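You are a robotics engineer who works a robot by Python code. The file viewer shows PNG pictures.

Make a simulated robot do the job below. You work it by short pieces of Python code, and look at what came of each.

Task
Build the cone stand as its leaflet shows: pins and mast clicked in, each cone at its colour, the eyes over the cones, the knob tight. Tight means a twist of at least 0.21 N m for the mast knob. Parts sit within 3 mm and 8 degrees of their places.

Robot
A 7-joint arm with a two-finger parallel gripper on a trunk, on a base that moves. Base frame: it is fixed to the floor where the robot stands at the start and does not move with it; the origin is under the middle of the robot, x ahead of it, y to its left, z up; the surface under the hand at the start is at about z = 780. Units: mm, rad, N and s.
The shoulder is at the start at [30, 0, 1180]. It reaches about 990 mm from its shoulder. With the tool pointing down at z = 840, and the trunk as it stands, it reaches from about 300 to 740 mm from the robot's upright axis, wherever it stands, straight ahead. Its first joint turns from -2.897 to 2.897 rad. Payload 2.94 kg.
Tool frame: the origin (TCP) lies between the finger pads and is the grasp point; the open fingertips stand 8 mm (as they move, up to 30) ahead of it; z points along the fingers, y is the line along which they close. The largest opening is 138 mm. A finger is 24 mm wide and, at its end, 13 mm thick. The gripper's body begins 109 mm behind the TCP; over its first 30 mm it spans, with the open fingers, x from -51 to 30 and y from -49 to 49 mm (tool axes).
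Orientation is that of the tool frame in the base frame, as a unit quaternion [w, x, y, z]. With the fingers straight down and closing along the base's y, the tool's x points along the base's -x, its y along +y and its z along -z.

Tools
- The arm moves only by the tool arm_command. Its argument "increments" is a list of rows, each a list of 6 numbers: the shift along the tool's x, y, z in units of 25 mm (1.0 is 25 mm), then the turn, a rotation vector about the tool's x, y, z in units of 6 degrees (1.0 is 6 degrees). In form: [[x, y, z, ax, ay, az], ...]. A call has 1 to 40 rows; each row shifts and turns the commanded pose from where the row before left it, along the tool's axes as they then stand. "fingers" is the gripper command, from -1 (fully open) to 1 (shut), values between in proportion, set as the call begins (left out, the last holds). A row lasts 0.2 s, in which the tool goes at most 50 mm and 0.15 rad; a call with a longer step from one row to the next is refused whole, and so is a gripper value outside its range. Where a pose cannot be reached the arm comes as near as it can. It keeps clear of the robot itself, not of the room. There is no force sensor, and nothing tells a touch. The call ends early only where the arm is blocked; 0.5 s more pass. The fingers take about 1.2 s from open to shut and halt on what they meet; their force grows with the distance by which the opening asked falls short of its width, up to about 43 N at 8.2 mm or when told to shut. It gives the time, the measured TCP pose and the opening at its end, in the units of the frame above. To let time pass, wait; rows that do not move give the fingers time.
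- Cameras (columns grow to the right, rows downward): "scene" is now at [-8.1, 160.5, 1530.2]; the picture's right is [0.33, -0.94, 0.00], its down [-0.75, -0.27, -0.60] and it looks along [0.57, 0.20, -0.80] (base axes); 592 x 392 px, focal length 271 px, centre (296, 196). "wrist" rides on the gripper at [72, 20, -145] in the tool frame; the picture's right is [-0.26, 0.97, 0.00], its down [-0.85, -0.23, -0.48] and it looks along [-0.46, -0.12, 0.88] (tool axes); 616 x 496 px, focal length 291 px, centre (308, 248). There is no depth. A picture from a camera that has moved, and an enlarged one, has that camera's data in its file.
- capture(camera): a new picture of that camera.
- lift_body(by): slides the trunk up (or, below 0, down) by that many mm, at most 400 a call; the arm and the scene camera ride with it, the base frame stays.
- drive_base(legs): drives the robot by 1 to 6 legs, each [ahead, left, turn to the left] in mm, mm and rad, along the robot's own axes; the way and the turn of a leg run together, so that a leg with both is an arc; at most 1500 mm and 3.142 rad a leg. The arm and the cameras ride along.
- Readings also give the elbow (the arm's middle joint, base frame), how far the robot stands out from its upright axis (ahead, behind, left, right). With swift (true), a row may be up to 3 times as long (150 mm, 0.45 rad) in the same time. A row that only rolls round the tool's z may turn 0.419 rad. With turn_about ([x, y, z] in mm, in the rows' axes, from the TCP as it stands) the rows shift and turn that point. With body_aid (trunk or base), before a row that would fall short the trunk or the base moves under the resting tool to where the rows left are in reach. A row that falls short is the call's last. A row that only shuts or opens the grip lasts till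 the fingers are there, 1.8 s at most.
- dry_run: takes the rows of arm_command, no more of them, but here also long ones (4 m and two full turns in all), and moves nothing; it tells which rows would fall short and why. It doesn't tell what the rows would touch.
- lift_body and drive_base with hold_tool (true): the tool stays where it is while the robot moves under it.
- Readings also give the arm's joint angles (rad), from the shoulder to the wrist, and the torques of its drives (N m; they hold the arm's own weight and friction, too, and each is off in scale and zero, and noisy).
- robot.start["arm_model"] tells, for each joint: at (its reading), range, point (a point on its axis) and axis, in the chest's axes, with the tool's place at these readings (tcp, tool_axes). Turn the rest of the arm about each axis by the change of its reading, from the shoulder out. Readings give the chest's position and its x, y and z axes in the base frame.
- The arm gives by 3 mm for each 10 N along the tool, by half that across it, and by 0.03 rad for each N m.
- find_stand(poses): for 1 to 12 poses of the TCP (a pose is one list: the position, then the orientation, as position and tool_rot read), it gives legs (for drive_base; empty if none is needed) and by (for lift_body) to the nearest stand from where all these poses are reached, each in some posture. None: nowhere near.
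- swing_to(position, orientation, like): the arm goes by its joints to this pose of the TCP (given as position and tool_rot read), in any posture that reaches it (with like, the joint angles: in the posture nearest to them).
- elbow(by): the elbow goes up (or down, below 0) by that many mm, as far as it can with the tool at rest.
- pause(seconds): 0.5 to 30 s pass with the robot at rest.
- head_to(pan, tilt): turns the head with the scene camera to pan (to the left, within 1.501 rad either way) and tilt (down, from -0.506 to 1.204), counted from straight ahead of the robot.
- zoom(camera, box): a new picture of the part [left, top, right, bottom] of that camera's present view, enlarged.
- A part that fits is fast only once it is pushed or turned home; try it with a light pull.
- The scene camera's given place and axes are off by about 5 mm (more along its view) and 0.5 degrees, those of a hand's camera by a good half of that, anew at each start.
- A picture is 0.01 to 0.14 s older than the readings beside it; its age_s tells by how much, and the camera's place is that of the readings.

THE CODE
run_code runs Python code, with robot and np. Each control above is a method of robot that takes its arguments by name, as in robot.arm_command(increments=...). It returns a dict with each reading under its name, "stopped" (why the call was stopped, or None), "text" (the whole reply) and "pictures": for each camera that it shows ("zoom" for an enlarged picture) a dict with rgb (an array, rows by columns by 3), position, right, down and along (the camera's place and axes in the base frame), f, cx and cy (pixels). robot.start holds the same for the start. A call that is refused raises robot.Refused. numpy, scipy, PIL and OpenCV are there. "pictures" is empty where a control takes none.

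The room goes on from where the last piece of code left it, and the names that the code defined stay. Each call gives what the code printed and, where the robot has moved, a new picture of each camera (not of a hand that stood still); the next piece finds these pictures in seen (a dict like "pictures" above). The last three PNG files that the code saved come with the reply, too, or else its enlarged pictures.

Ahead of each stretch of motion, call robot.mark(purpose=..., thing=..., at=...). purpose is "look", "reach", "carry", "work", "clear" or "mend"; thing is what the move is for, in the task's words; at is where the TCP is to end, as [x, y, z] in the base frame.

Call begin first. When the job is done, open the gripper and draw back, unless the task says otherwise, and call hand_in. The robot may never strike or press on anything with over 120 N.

Request:
begin()

```text
The code runs in /workdir/runs/start0.
clock: 0.0
position: [369.7, 224.9, 1027.5]
tool_rot: [0.0, 0.0, 1.0, 0.0]
grip_width: 137.9
joint angles: [-0.532, 0.274, 0.056, 2.059, -0.021, 0.808, 0.6]
joint torques: [0.7, -13.48, 0.18, -6.22, -0.08, -0.05, 0.01]
elbow: [139.9, 70.6, 1517.3]
trunk travel left (down, up): [-400.0, 54.0]
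robot x, y, heading: [1.4, 2.7, 0.009]
stands out: [423.0, 283.0, 317.0, 283.0]
chest position: [-0.3, 0.6, 1180.1]
chest axes: [[1.0, 0.0, 0.0], [0.0, 1.0, 0.0], [0.0, 0.0, 1.0]]
head pan, tilt: [0.34, 0.923]
at 0 s; pictures: scene, wrist
```

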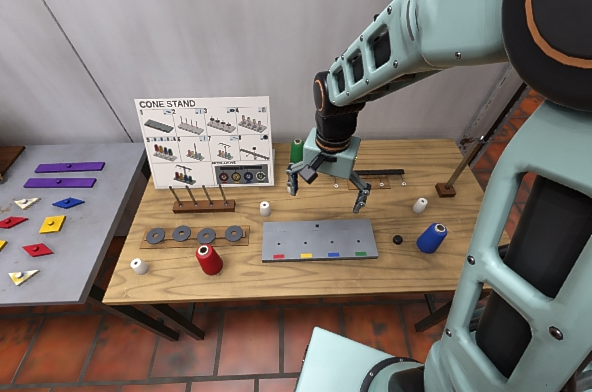

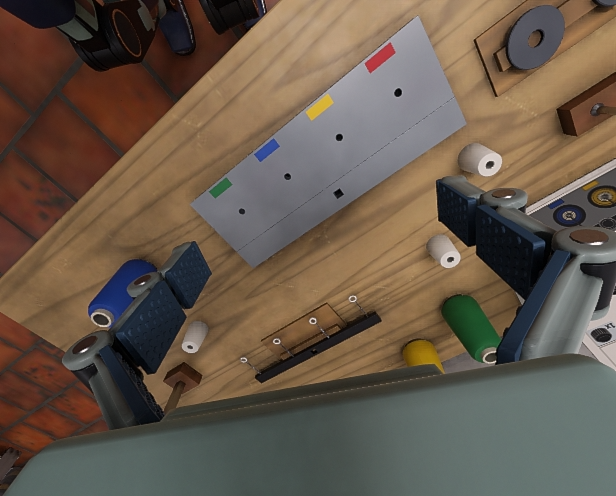

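```python
from PIL import Image
print(robot.start.keys())
for k,v in robot.start.items():
    if k not in('pictures','text'): print(k,v)
def sv(p,name,s=1):
    im=Image.fromarray(p['rgb'])
    if s!=1: im=im.resize((int(im.width*s),int(im.height*s)),Image.LANCZOS)
    im.save(name)
r=robot.zoom(camera='scene',box=[130,90,280,195]); z=r['pictures']['zoom']; print(z['rgb'].shape,{k:v for k,v in z.items() if k!='rgb'}); sv(z,'a.png',2)
r=robot.zoom(camera='scene',box=[135,95,210,150]); sv(r['pictures']['zoom'],'b.png',2)
r=robot.zoom(camera='scene',box=[200,95,280,150]); sv(r['pictures']['zoom'],'c.png',2)
```

```text
dict_keys(['stopped', 'text', 'clock', 'position', 'tool_rot', 'grip_width', 'joint angles', 'joint torques', 'elbow', 'trunk travel left (down, up)', 'robot x, y, heading', 'stands out', 'chest position', 'chest axes', 'head pan, tilt', 'pictures', 'arm_model'])
stopped None
clock 0.0
position [369.7, 224.9, 1027.5]
tool_rot [0.0, 0.0, 1.0, 0.0]
grip_width 137.9
joint angles [-0.532, 0.274, 0.056, 2.059, -0.021, 0.808, 0.6]
joint torques [0.7, -13.48, 0.18, -6.22, -0.08, -0.05, 0.01]
elbow [139.9, 70.6, 1517.3]
trunk travel left (down, up) [-400.0, 54.0]
robot x, y, heading [1.4, 2.7, 0.009]
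stands out [423.0, 283.0, 317.0, 283.0]
chest position [-0.3, 0.6, 1180.1]
chest axes [[1.0, 0.0, 0.0], [0.0, 1.0, 0.0], [0.0, 0.0, 1.0]]
head pan, tilt [0.34, 0.923]
arm_model {'at': [-0.53302, 0.27454, 0.05603, 2.05931, -0.02042, 0.80809, 0.60092], 'range': [[-2.86234, 2.86234], [-1.46608, 2.05949], [-2.56563, 2.56563], [0.03491, 2.56563], [-2.86234, 2.86234], [-2.00713, 2.00713], [-3.00197, 3.00197]], 'point': [[30.0, 0.0, -140.0], [30.0, 0.0, 0.0], [55.2, 14.9, 104.0], [141.4, 67.9, 337.3], [228.1, 126.5, 284.6], [370.0, 223.9, 120.2], [370.0, 223.9, 50.2]], 'axis': [[0.0, 0.0, -1.0], [-0.5081, 0.8613, 0.0], [0.2335, 0.1377, 0.9626], [-0.5537, 0.8326, 0.0152], [0.5963, 0.4091, -0.6907], [-0.5654, 0.8248, 0.0005], [-0.0001, 0.0005, -1.0]], 'slides': [False, False, False, False, False, False, False], 'tcp': [370.0, 224.0, -151.8], 'tool_axes': [[-1.0, 0.0, 0.0001], [0.0, 1.0, 0.0005], [-0.0001, 0.0005, -1.0]]}
(392, 592, 3) {'position': array([  -8.1,  160.5, 1530.2]), 'right': array([ 0.3342, -0.9425,  0.    ]), 'down': array([-0.7516, -0.2665, -0.6033]), 'along': array([ 0.5686,  0.2016, -0.7975]), 'f': 1012.8, 'cx': 635.7, 'cy': 395.7, 'age_s': 0.118}
at 0 s; pictures: a.png, b.png, c.png
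```

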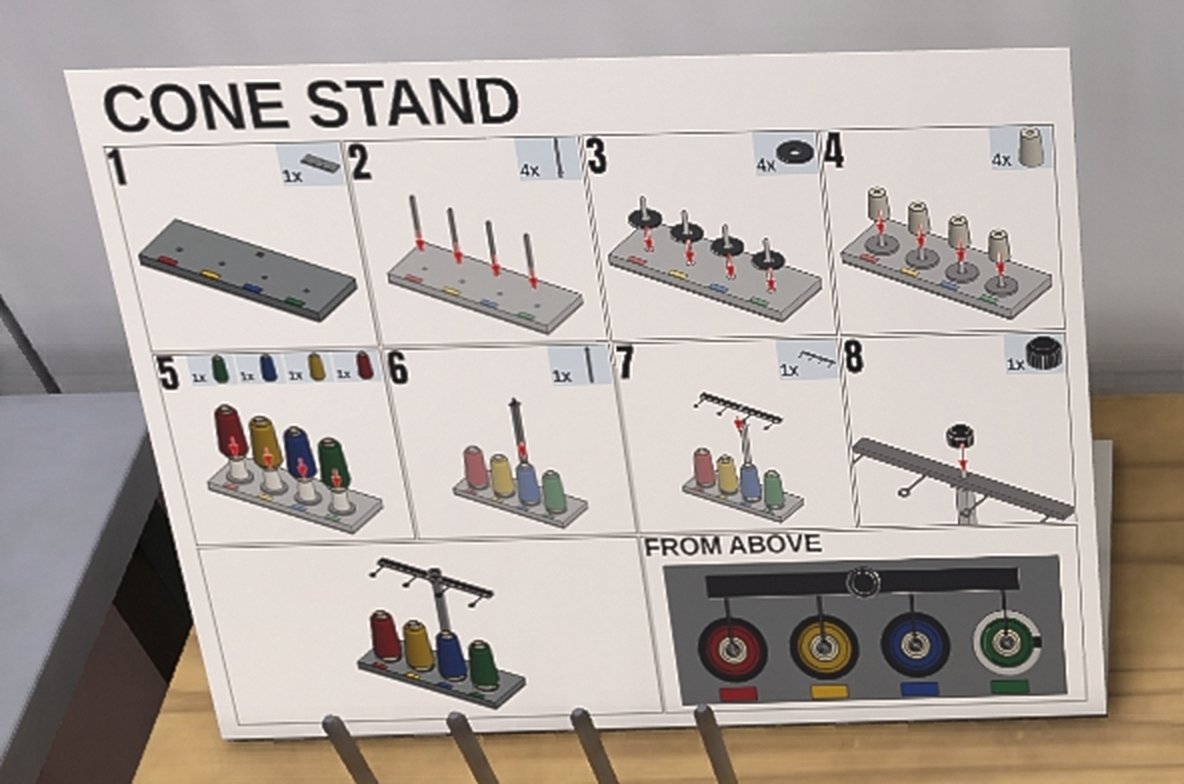

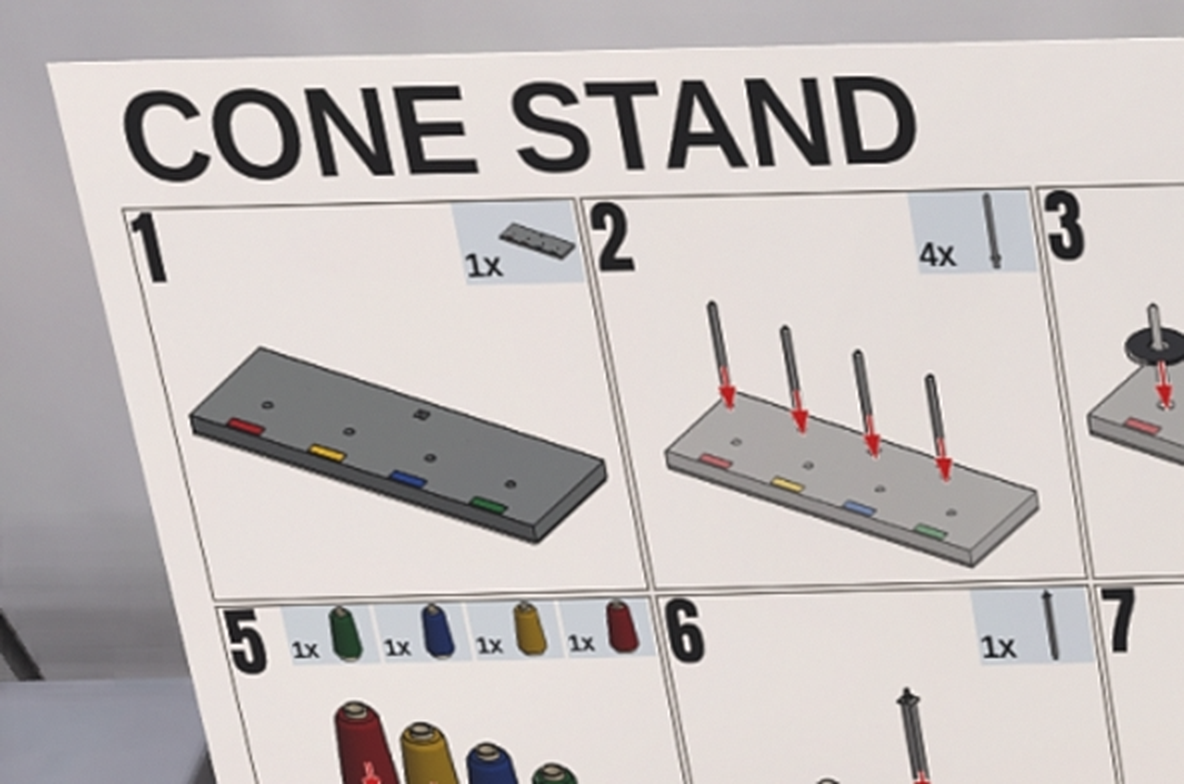

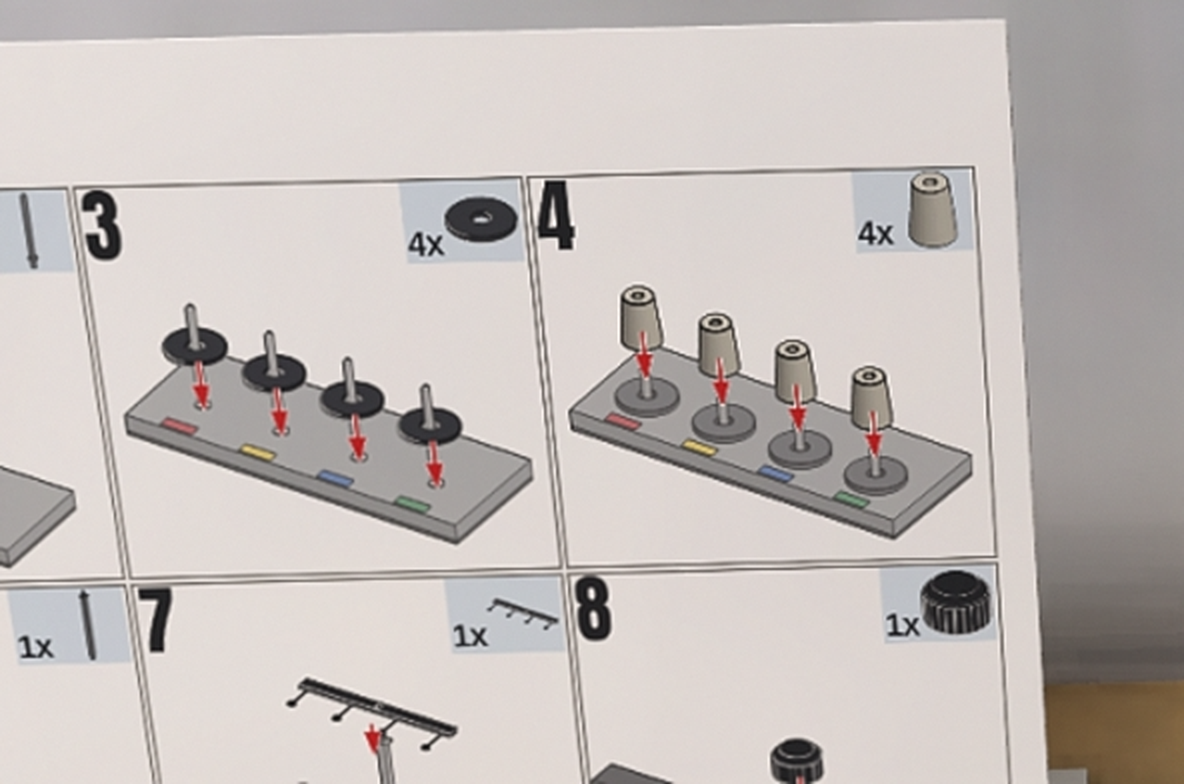

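```python
def Z(box,name,cam='scene',s=2):
    r=robot.zoom(camera=cam,box=box); z=r['pictures']['zoom']; sv(z,name,s); return z
Z([205,150,275,196],'a.png');Z([205,128,275,174],'b.png');Z([148,130,218,186],'c.png')
```

```text
at 0 s; pictures: a.png, b.png, c.png
```

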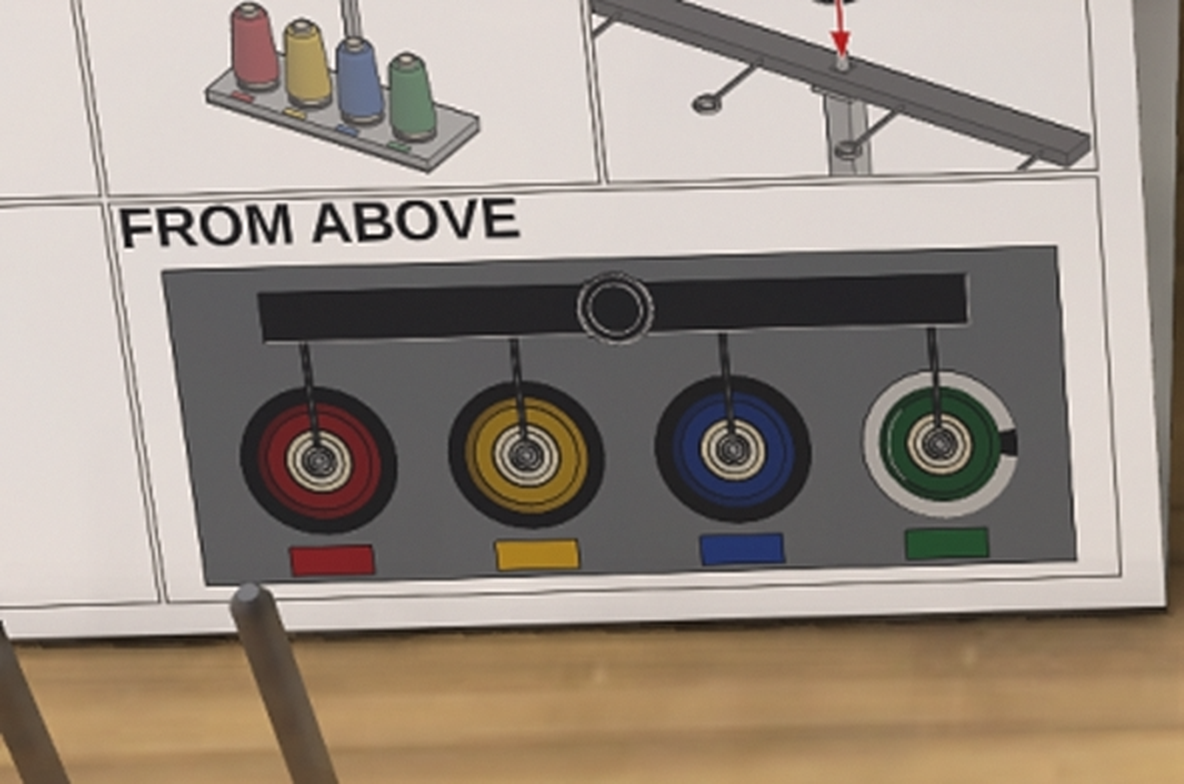

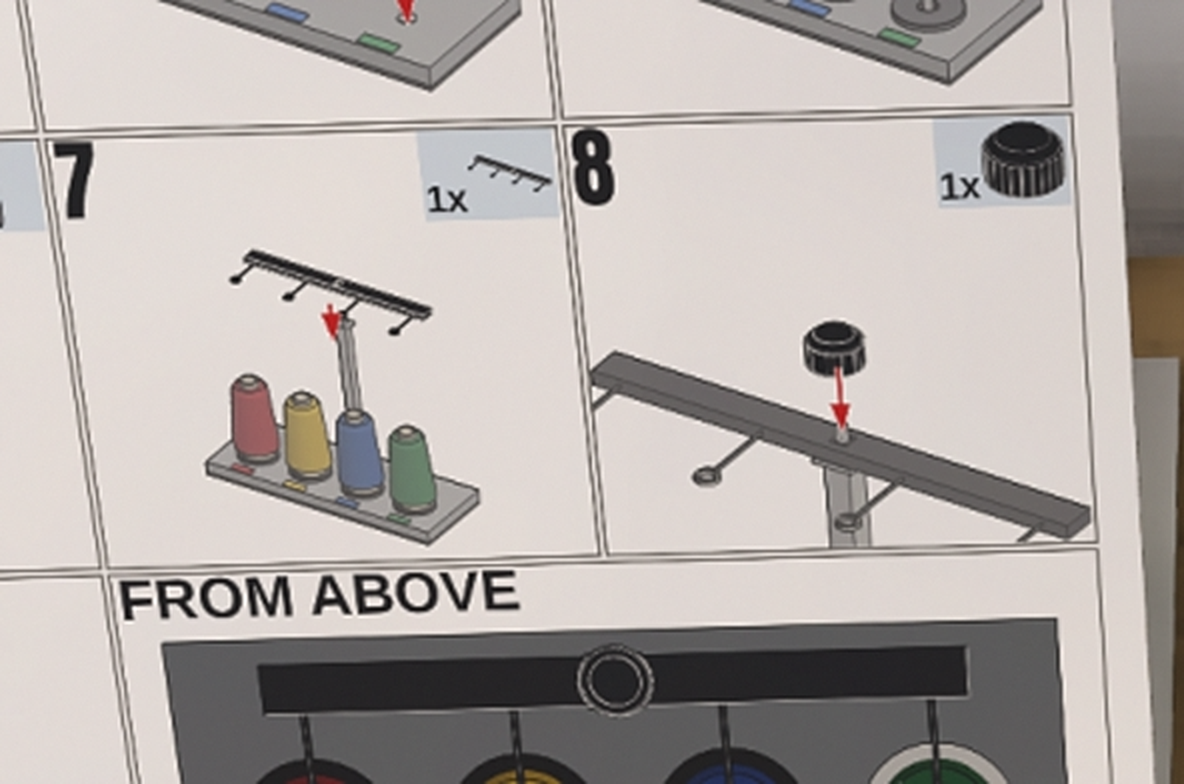

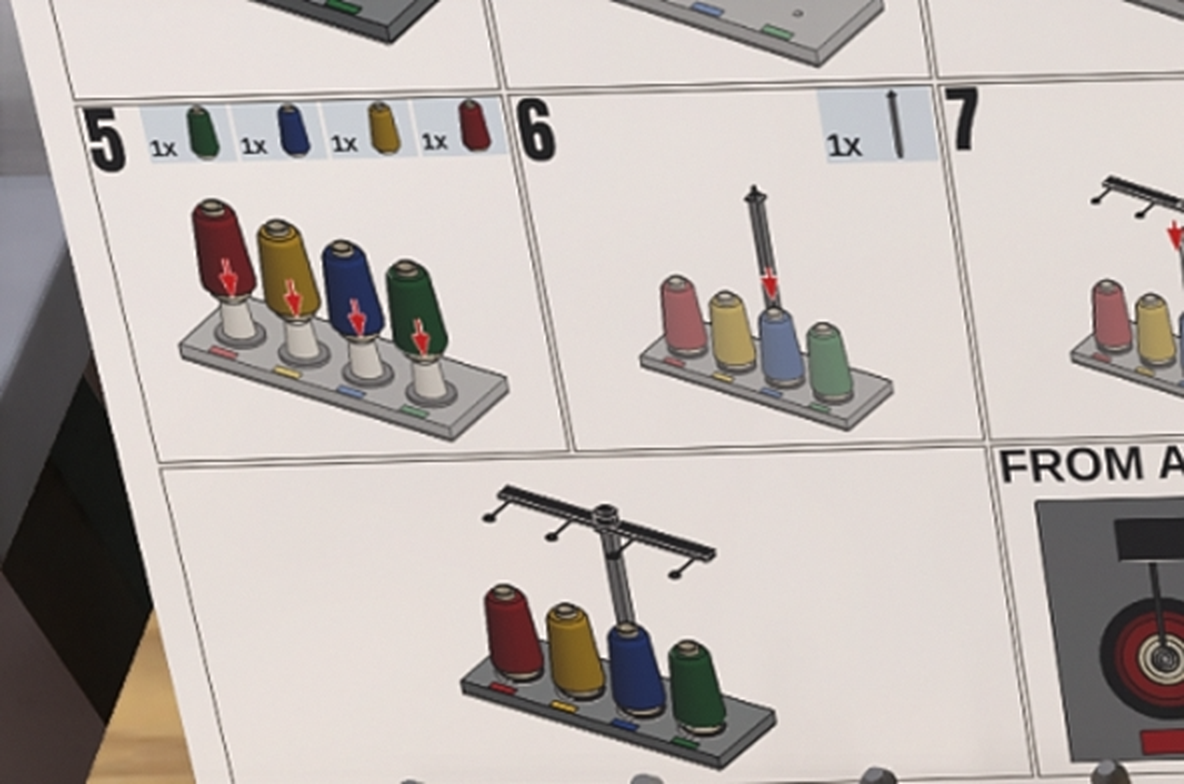

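```python
z1=Z([120,175,270,285],'a.png');z2=Z([250,180,400,280],'b.png');z3=Z([370,130,520,260],'c.png')
```

```text
at 0 s; pictures: a.png, b.png, c.png
```

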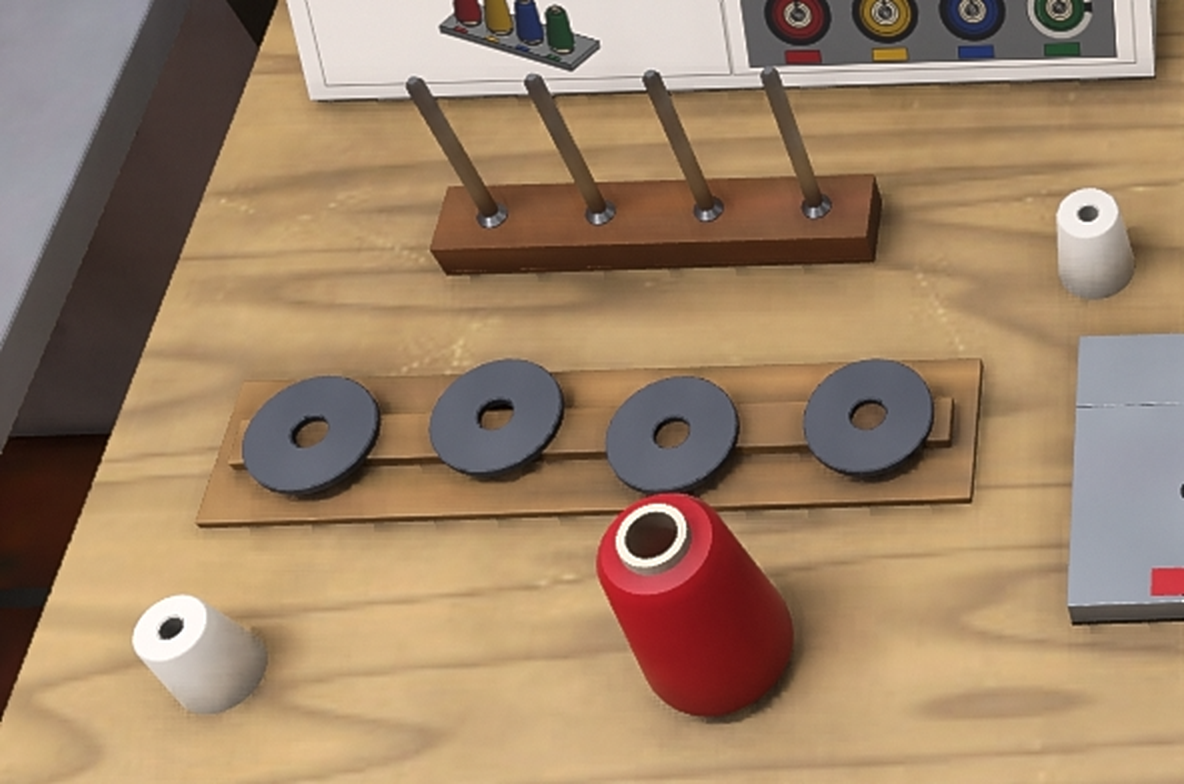

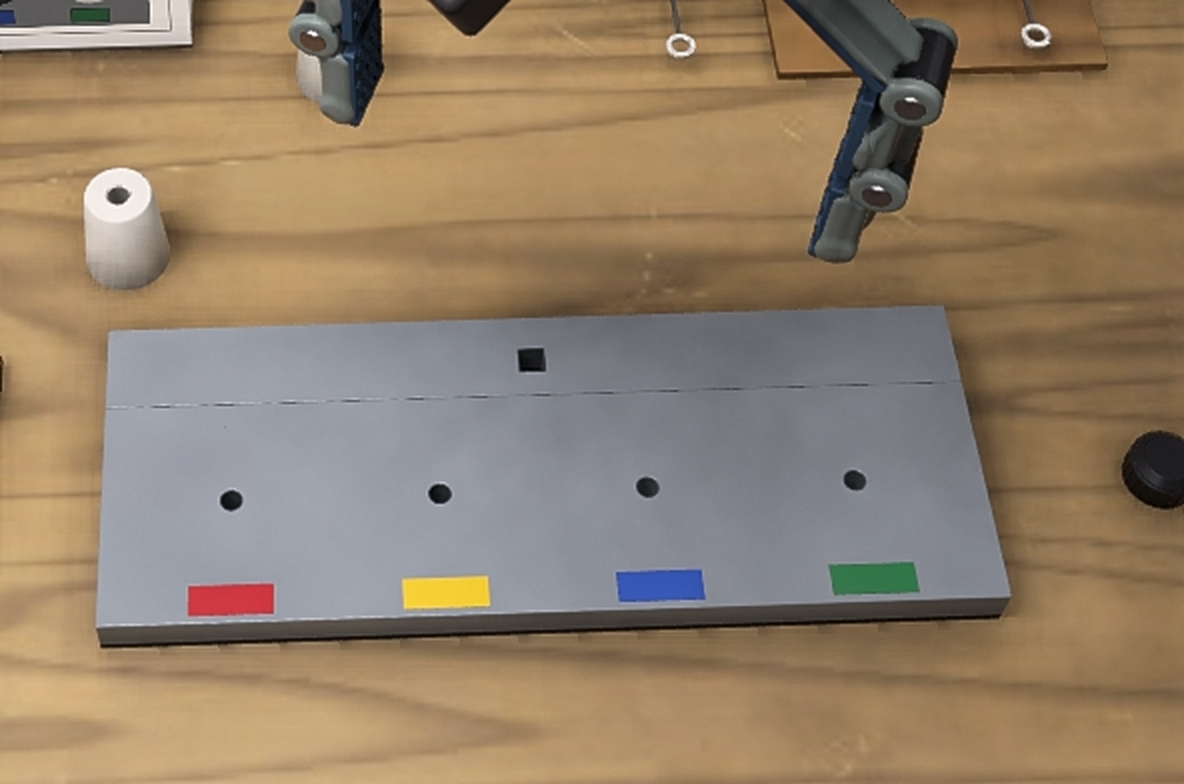

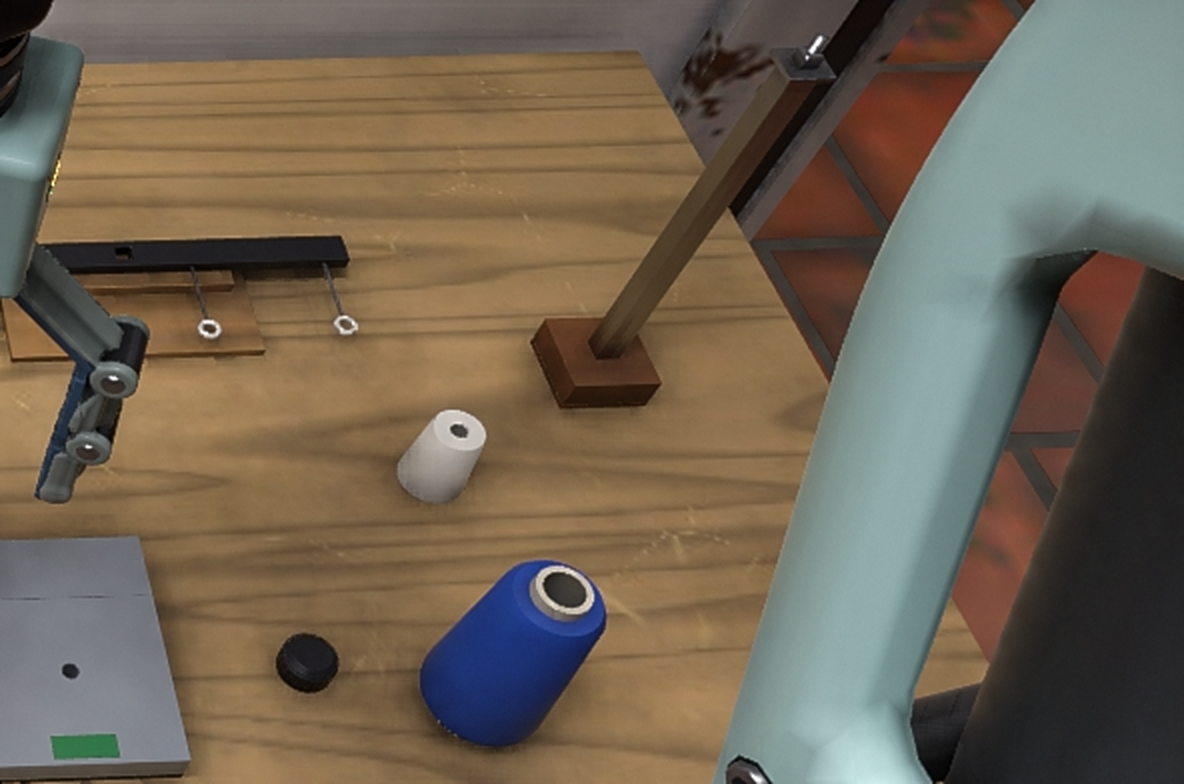

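```python
w1=Z([170,260,400,420],'a.png','wrist');w2=Z([380,130,616,400],'b.png','wrist');w3=Z([180,10,480,270],'c.png','wrist')
print(w1['rgb'].shape,{k:v for k,v in w1.items() if k!='rgb'})
print({k:v for k,v in robot.start['pictures']['wrist'].items() if k!='rgb'})
print({k:v for k,v in robot.start['pictures']['scene'].items() if k!='rgb'})
```

```text
(496, 616, 3) {'position': array([ 297.6,  244.3, 1172.8]), 'right': array([ 2.635e-01,  9.647e-01, -5.000e-04]), 'down': array([ 0.8479, -0.2314,  0.4769]), 'along': array([ 0.4599, -0.1261, -0.879 ]), 'f': 779.1, 'cx': 369.6, 'cy': 1.6, 'age_s': 0.126}
{'position': array([ 297.6,  244.3, 1172.8]), 'right': array([ 2.635e-01,  9.647e-01, -5.000e-04]), 'down': array([ 0.8479, -0.2314,  0.4769]), 'along': array([ 0.4599, -0.1261, -0.879 ]), 'f': 290.9, 'cx': 308.0, 'cy': 248.0, 'age_s': 0.126}
{'position': array([  -8.1,  160.5, 1530.2]), 'right': array([ 0.3342, -0.9425,  0.    ]), 'down': array([-0.7516, -0.2665, -0.6033]), 'along': array([ 0.5686,  0.2016, -0.7975]), 'f': 271.3, 'cx': 296.0, 'cy': 196.0, 'age_s': 0.118}
at 0 s; pictures: a.png, b.png, c.png
```

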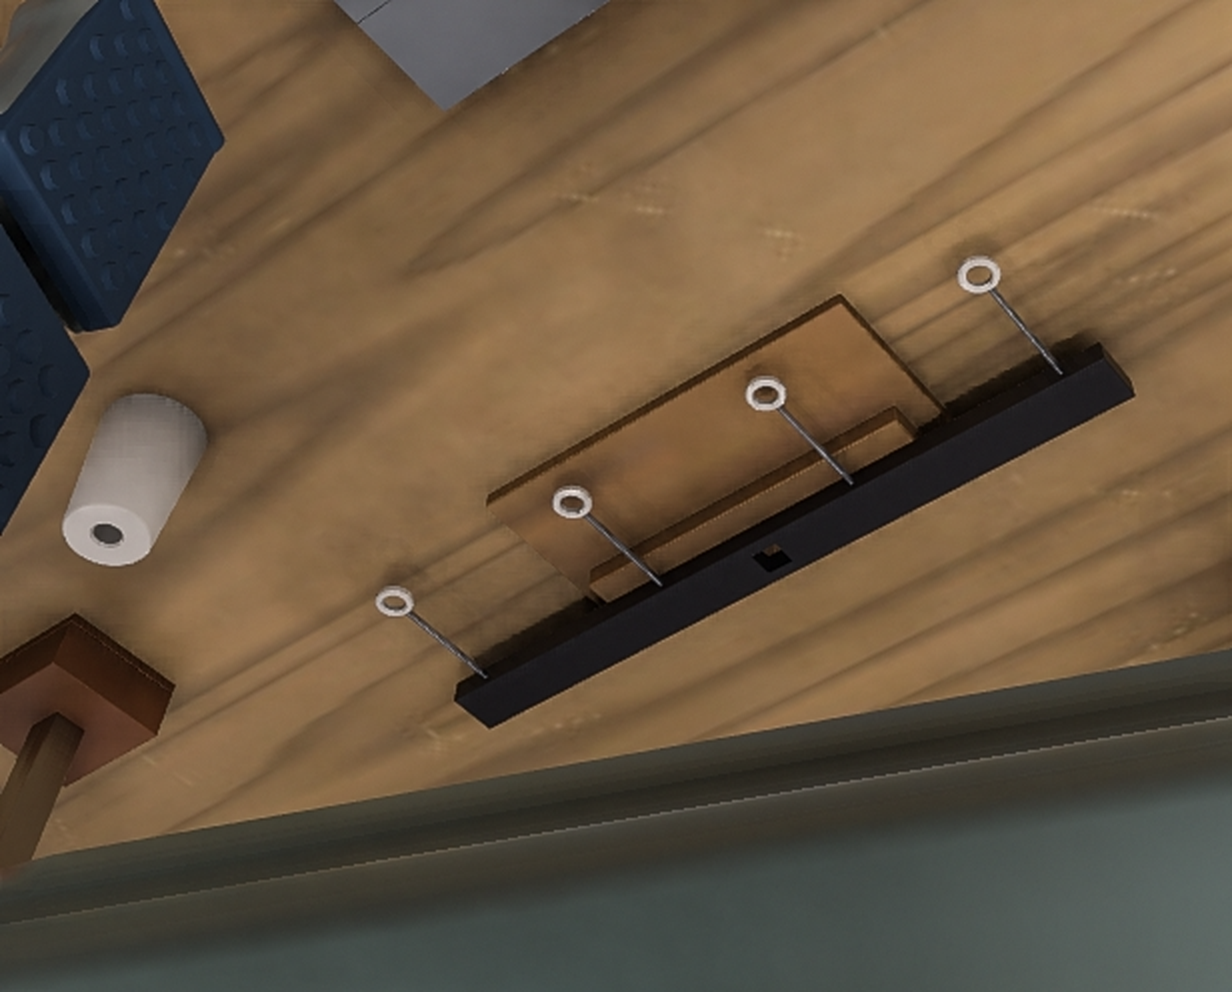

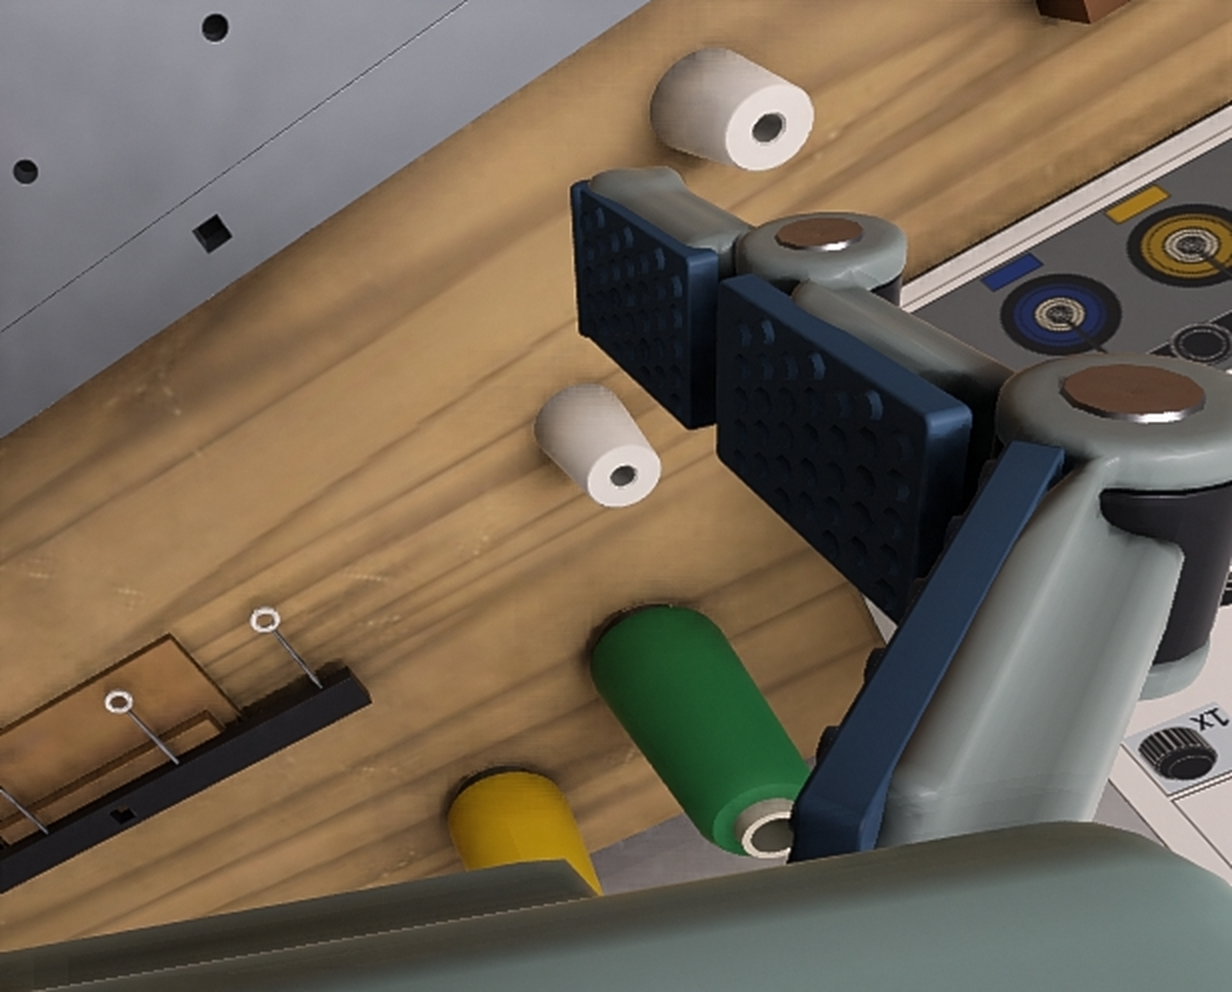

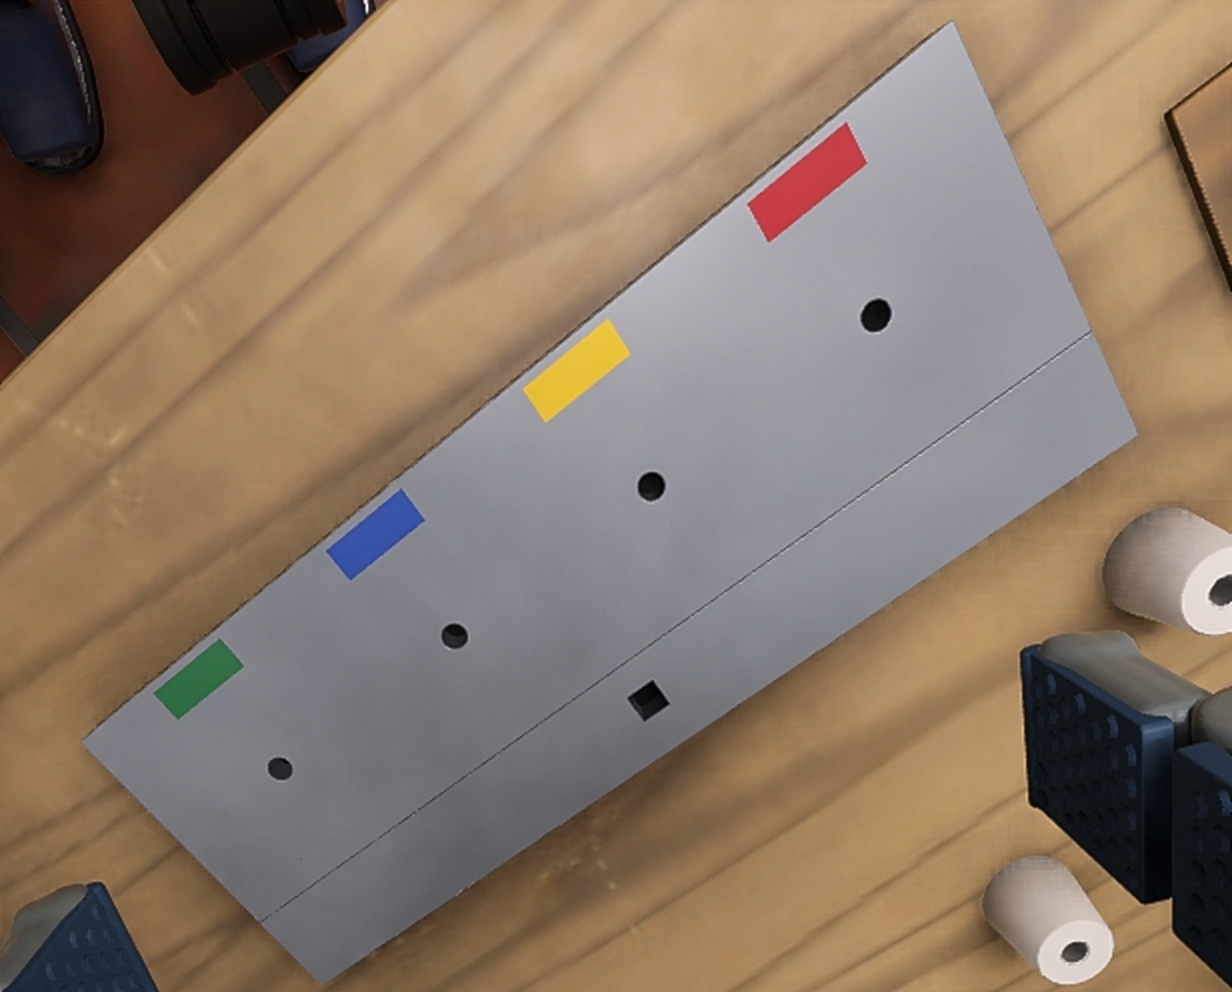

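```python
np.set_printoptions(precision=2,suppress=True,linewidth=160)
def ray(p,u,v,s=2):
    u=u/s;v=v/s
    d=p['along']+p['right']*(u-p['cx'])/p['f']+p['down']*(v-p['cy'])/p['f']
    return np.array(p['position'],float),d/np.linalg.norm(d)
def onz(p,u,v,z,s=2):
    o,d=ray(p,u,v,s); return o+d*(z-o[2])/d[2]
def tri(*rs):
    A=np.zeros((3,3));b=np.zeros(3)
    for o,d in rs:
        M=np.eye(3)-np.outer(d,d);A+=M;b+=M@o
    x=np.linalg.solve(A,b)
    return x,[round(float(np.linalg.norm(np.cross(x-o,d))),2) for o,d in rs]
def proj(p,X,s=1):
    d=np.array(X,float)-p['position']
    zz=d@p['along']
    return np.stack([p['cx']+p['f']*(d@p['right'])/zz,p['cy']+p['f']*(d@p['down'])/zz],-1)*s
pairs={'h1':((231,500),(876,315)),'h2':((440,494),(651,486)),'h3':((647,487),(454,636)),'h4':((855,480),(280,768)),'sq':((531,360),(648,700)),
'cFL':((97,627),(951,21)),'cFR':((1010,596),(82,741)),'cBL':((109,331),(1138,434)),'cBR':((944,306),(323,984))}
for k,(a,b) in pairs.items(): print(k,*tri(ray(z2,*a),ray(w3,*b)))
print('adA top',*tri(ray(z2,118,195),ray(w2,767,127)))
print('adC top',*tri(ray(z3,458,430),ray(w1,106,534)))
print('eye4',*tri(ray(z3,345,325),ray(w1,394,601)))
print('eye3',*tri(ray(z3,209,328),ray(w1,572,502)))
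print('eye1',*tri(ray(z2,680,45),ray(w1,978,274)))
print('barhole',*tri(ray(z3,123,252),ray(w1,771,557)))
```

```text
h1 [326.   336.37 804.65] [4.08, 4.08]
h2 [357.2  263.59 796.7 ] [3.96, 3.96]
h3 [389.1  188.77 789.85] [3.15, 3.15]
h4 [419.97 112.53 787.33] [2.65, 2.65]
sq [428.74 248.12 790.29] [3.58, 3.58]
cFL [262.63 363.52 804.54] [4.2, 4.2]
cFR [390.27  48.05 789.9 ] [2.36, 2.36]
cBL [376.44 406.73 812.2 ] [3.76, 3.76]
cBR [517.84  92.35 778.18] [1.76, 1.76]
adA top [419.33 417.36 842.77] [3.01, 3.01]
adC top [620.38 -55.64 813.17] [0.48, 0.48]
eye4 [706.43   3.21 781.32] [0.01, 0.01]
eye3 [681.74  78.41 776.1 ] [0.1, 0.1]
eye1 [652.21 234.1  737.95] [0.7, 0.7]
barhole [728.23 138.15 773.77] [0.38, 0.38]
at 0 s; pictures: none, as the robot has not moved
```

```python
import cv2
for zz in (790,795,800):
    print('z',zz)
    for k,(a,b) in pairs.items(): print(k,onz(z2,*a,zz),onz(w3,*b,zz))
def ortho(p,z,xr,yr,res=1.0):
    xs=np.arange(xr[1],xr[0],-res);ys=np.arange(yr[1],yr[0],-res)
    X,Y=np.meshgrid(xs,ys,indexing='ij')
    P=np.stack([X,Y,np.full_like(X,z)],-1)
    uv=proj(p,P)-0.5
    im=cv2.remap(p['rgb'],uv[...,0].astype(np.float32),uv[...,1].astype(np.float32),cv2.INTER_CUBIC)
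    return im
S0=robot.start['pictures']['scene'];W0=robot.start['pictures']['wrist']
im=ortho(S0,780,(0,1100),(-400,900)).copy()
for x in range(0,1101,100):
    cv2.line(im,(0,1100-x),(1300,1100-x),(0,255,255),1);cv2.putText(im,str(x),(2,1100-x-2),0,0.5,(255,255,0),1)
for y in range(-400,901,100):
    cv2.line(im,(900-y,0),(900-y,1100),(0,255,255),1);cv2.putText(im,str(y),(900-y+2,15),0,0.5,(255,255,0),1)
Image.fromarray(im).save('a.png')
```

```text
z 790
h1 [331.99 335.66 790.  ] [327.48 344.41 790.  ]
h2 [361.32 260.62 790.  ] [357.43 267.88 790.  ]
h3 [390.92 186.12 790.  ] [387.38 191.57 790.  ]
h4 [420.78 110.94 790.  ] [417.08 115.5  790.  ]
sq [430.38 244.86 790.  ] [427.46 251.46 790.  ]
cFL [267.03 363.18 790.  ] [261.67 372.8  790.  ]
cFR [392.39  46.53 790.  ] [388.4   50.01 790.  ]
cBL [386.11 410.54 790.  ] [383.01 420.86 790.  ]
cBR [511.53  92.68 790.  ] [509.45  97.91 790.  ]
z 795
h1 [329.7  334.48 795.  ] [327.09 343.11 795.  ]
h2 [358.83 259.94 795.  ] [356.65 267.58 795.  ]
h3 [388.22 185.95 795.  ] [386.21 192.25 795.  ]
h4 [417.88 111.27 795.  ] [415.52 117.18 795.  ]
sq [427.42 244.29 795.  ] [425.76 251.36 795.  ]
cFL [265.17 361.81 795.  ] [262.14 371.12 795.  ]
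cFR [389.69  47.3  795.  ] [387.21  52.55 795.  ]
cBL [383.45 408.85 795.  ] [381.9  418.56 795.  ]
cBR [508.02  93.13 795.  ] [506.69  99.82 795.  ]
z 800
h1 [327.4 333.3 800. ] [326.7 341.8 800. ]
h2 [356.33 259.26 800.  ] [355.87 267.27 800.  ]
h3 [385.53 185.78 800.  ] [385.04 192.94 800.  ]
h4 [414.98 111.61 800.  ] [413.96 118.86 800.  ]
sq [424.46 243.72 800.  ] [424.07 251.27 800.  ]
cFL [263.31 360.44 800.  ] [262.61 369.44 800.  ]
cFR [386.98  48.07 800.  ] [386.03  55.09 800.  ]
cBL [380.79 407.17 800.  ] [380.78 416.25 800.  ]
cBR [504.51  93.59 800.  ] [503.92 101.73 800.  ]
at 0 s; pictures: a.png
```

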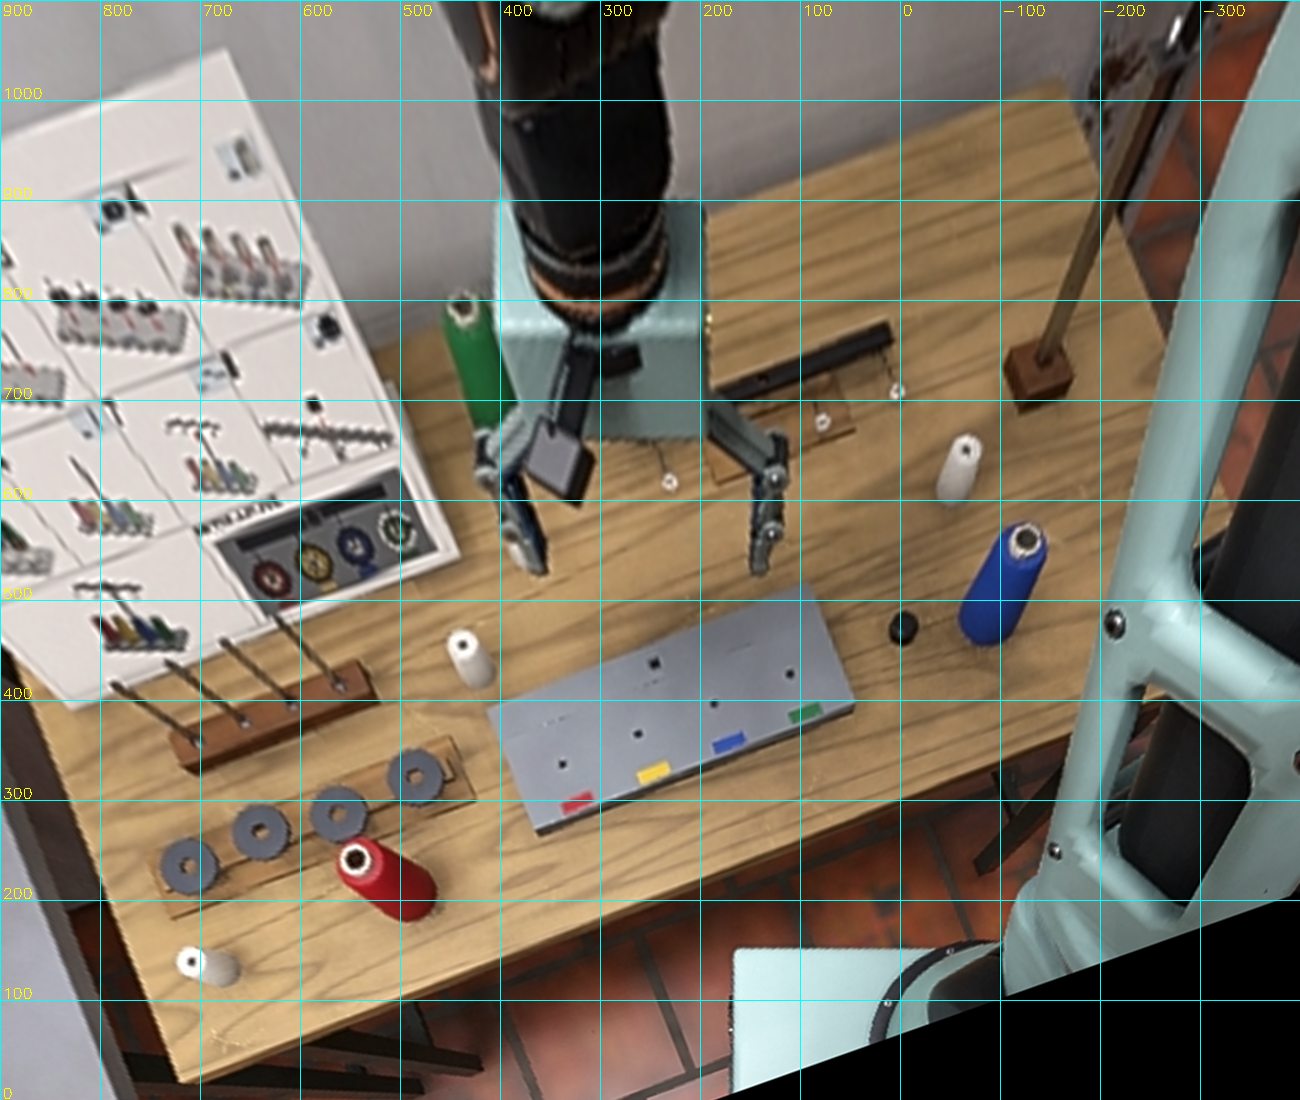

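```python
import time
zp=Z([160,172,245,222],'a.png');zd=Z([135,212,255,262],'b.png');zm=Z([428,130,490,205],'c.png')
for z in (zp,zd,zm): print(z['f'],z['cx'],z['cy'])
```

```text
1889.5 947.2 189.0
1338.4 794.3 -6.3
1418.0 -555.9 345.0
at 0 s; pictures: a.png, b.png, c.png
```

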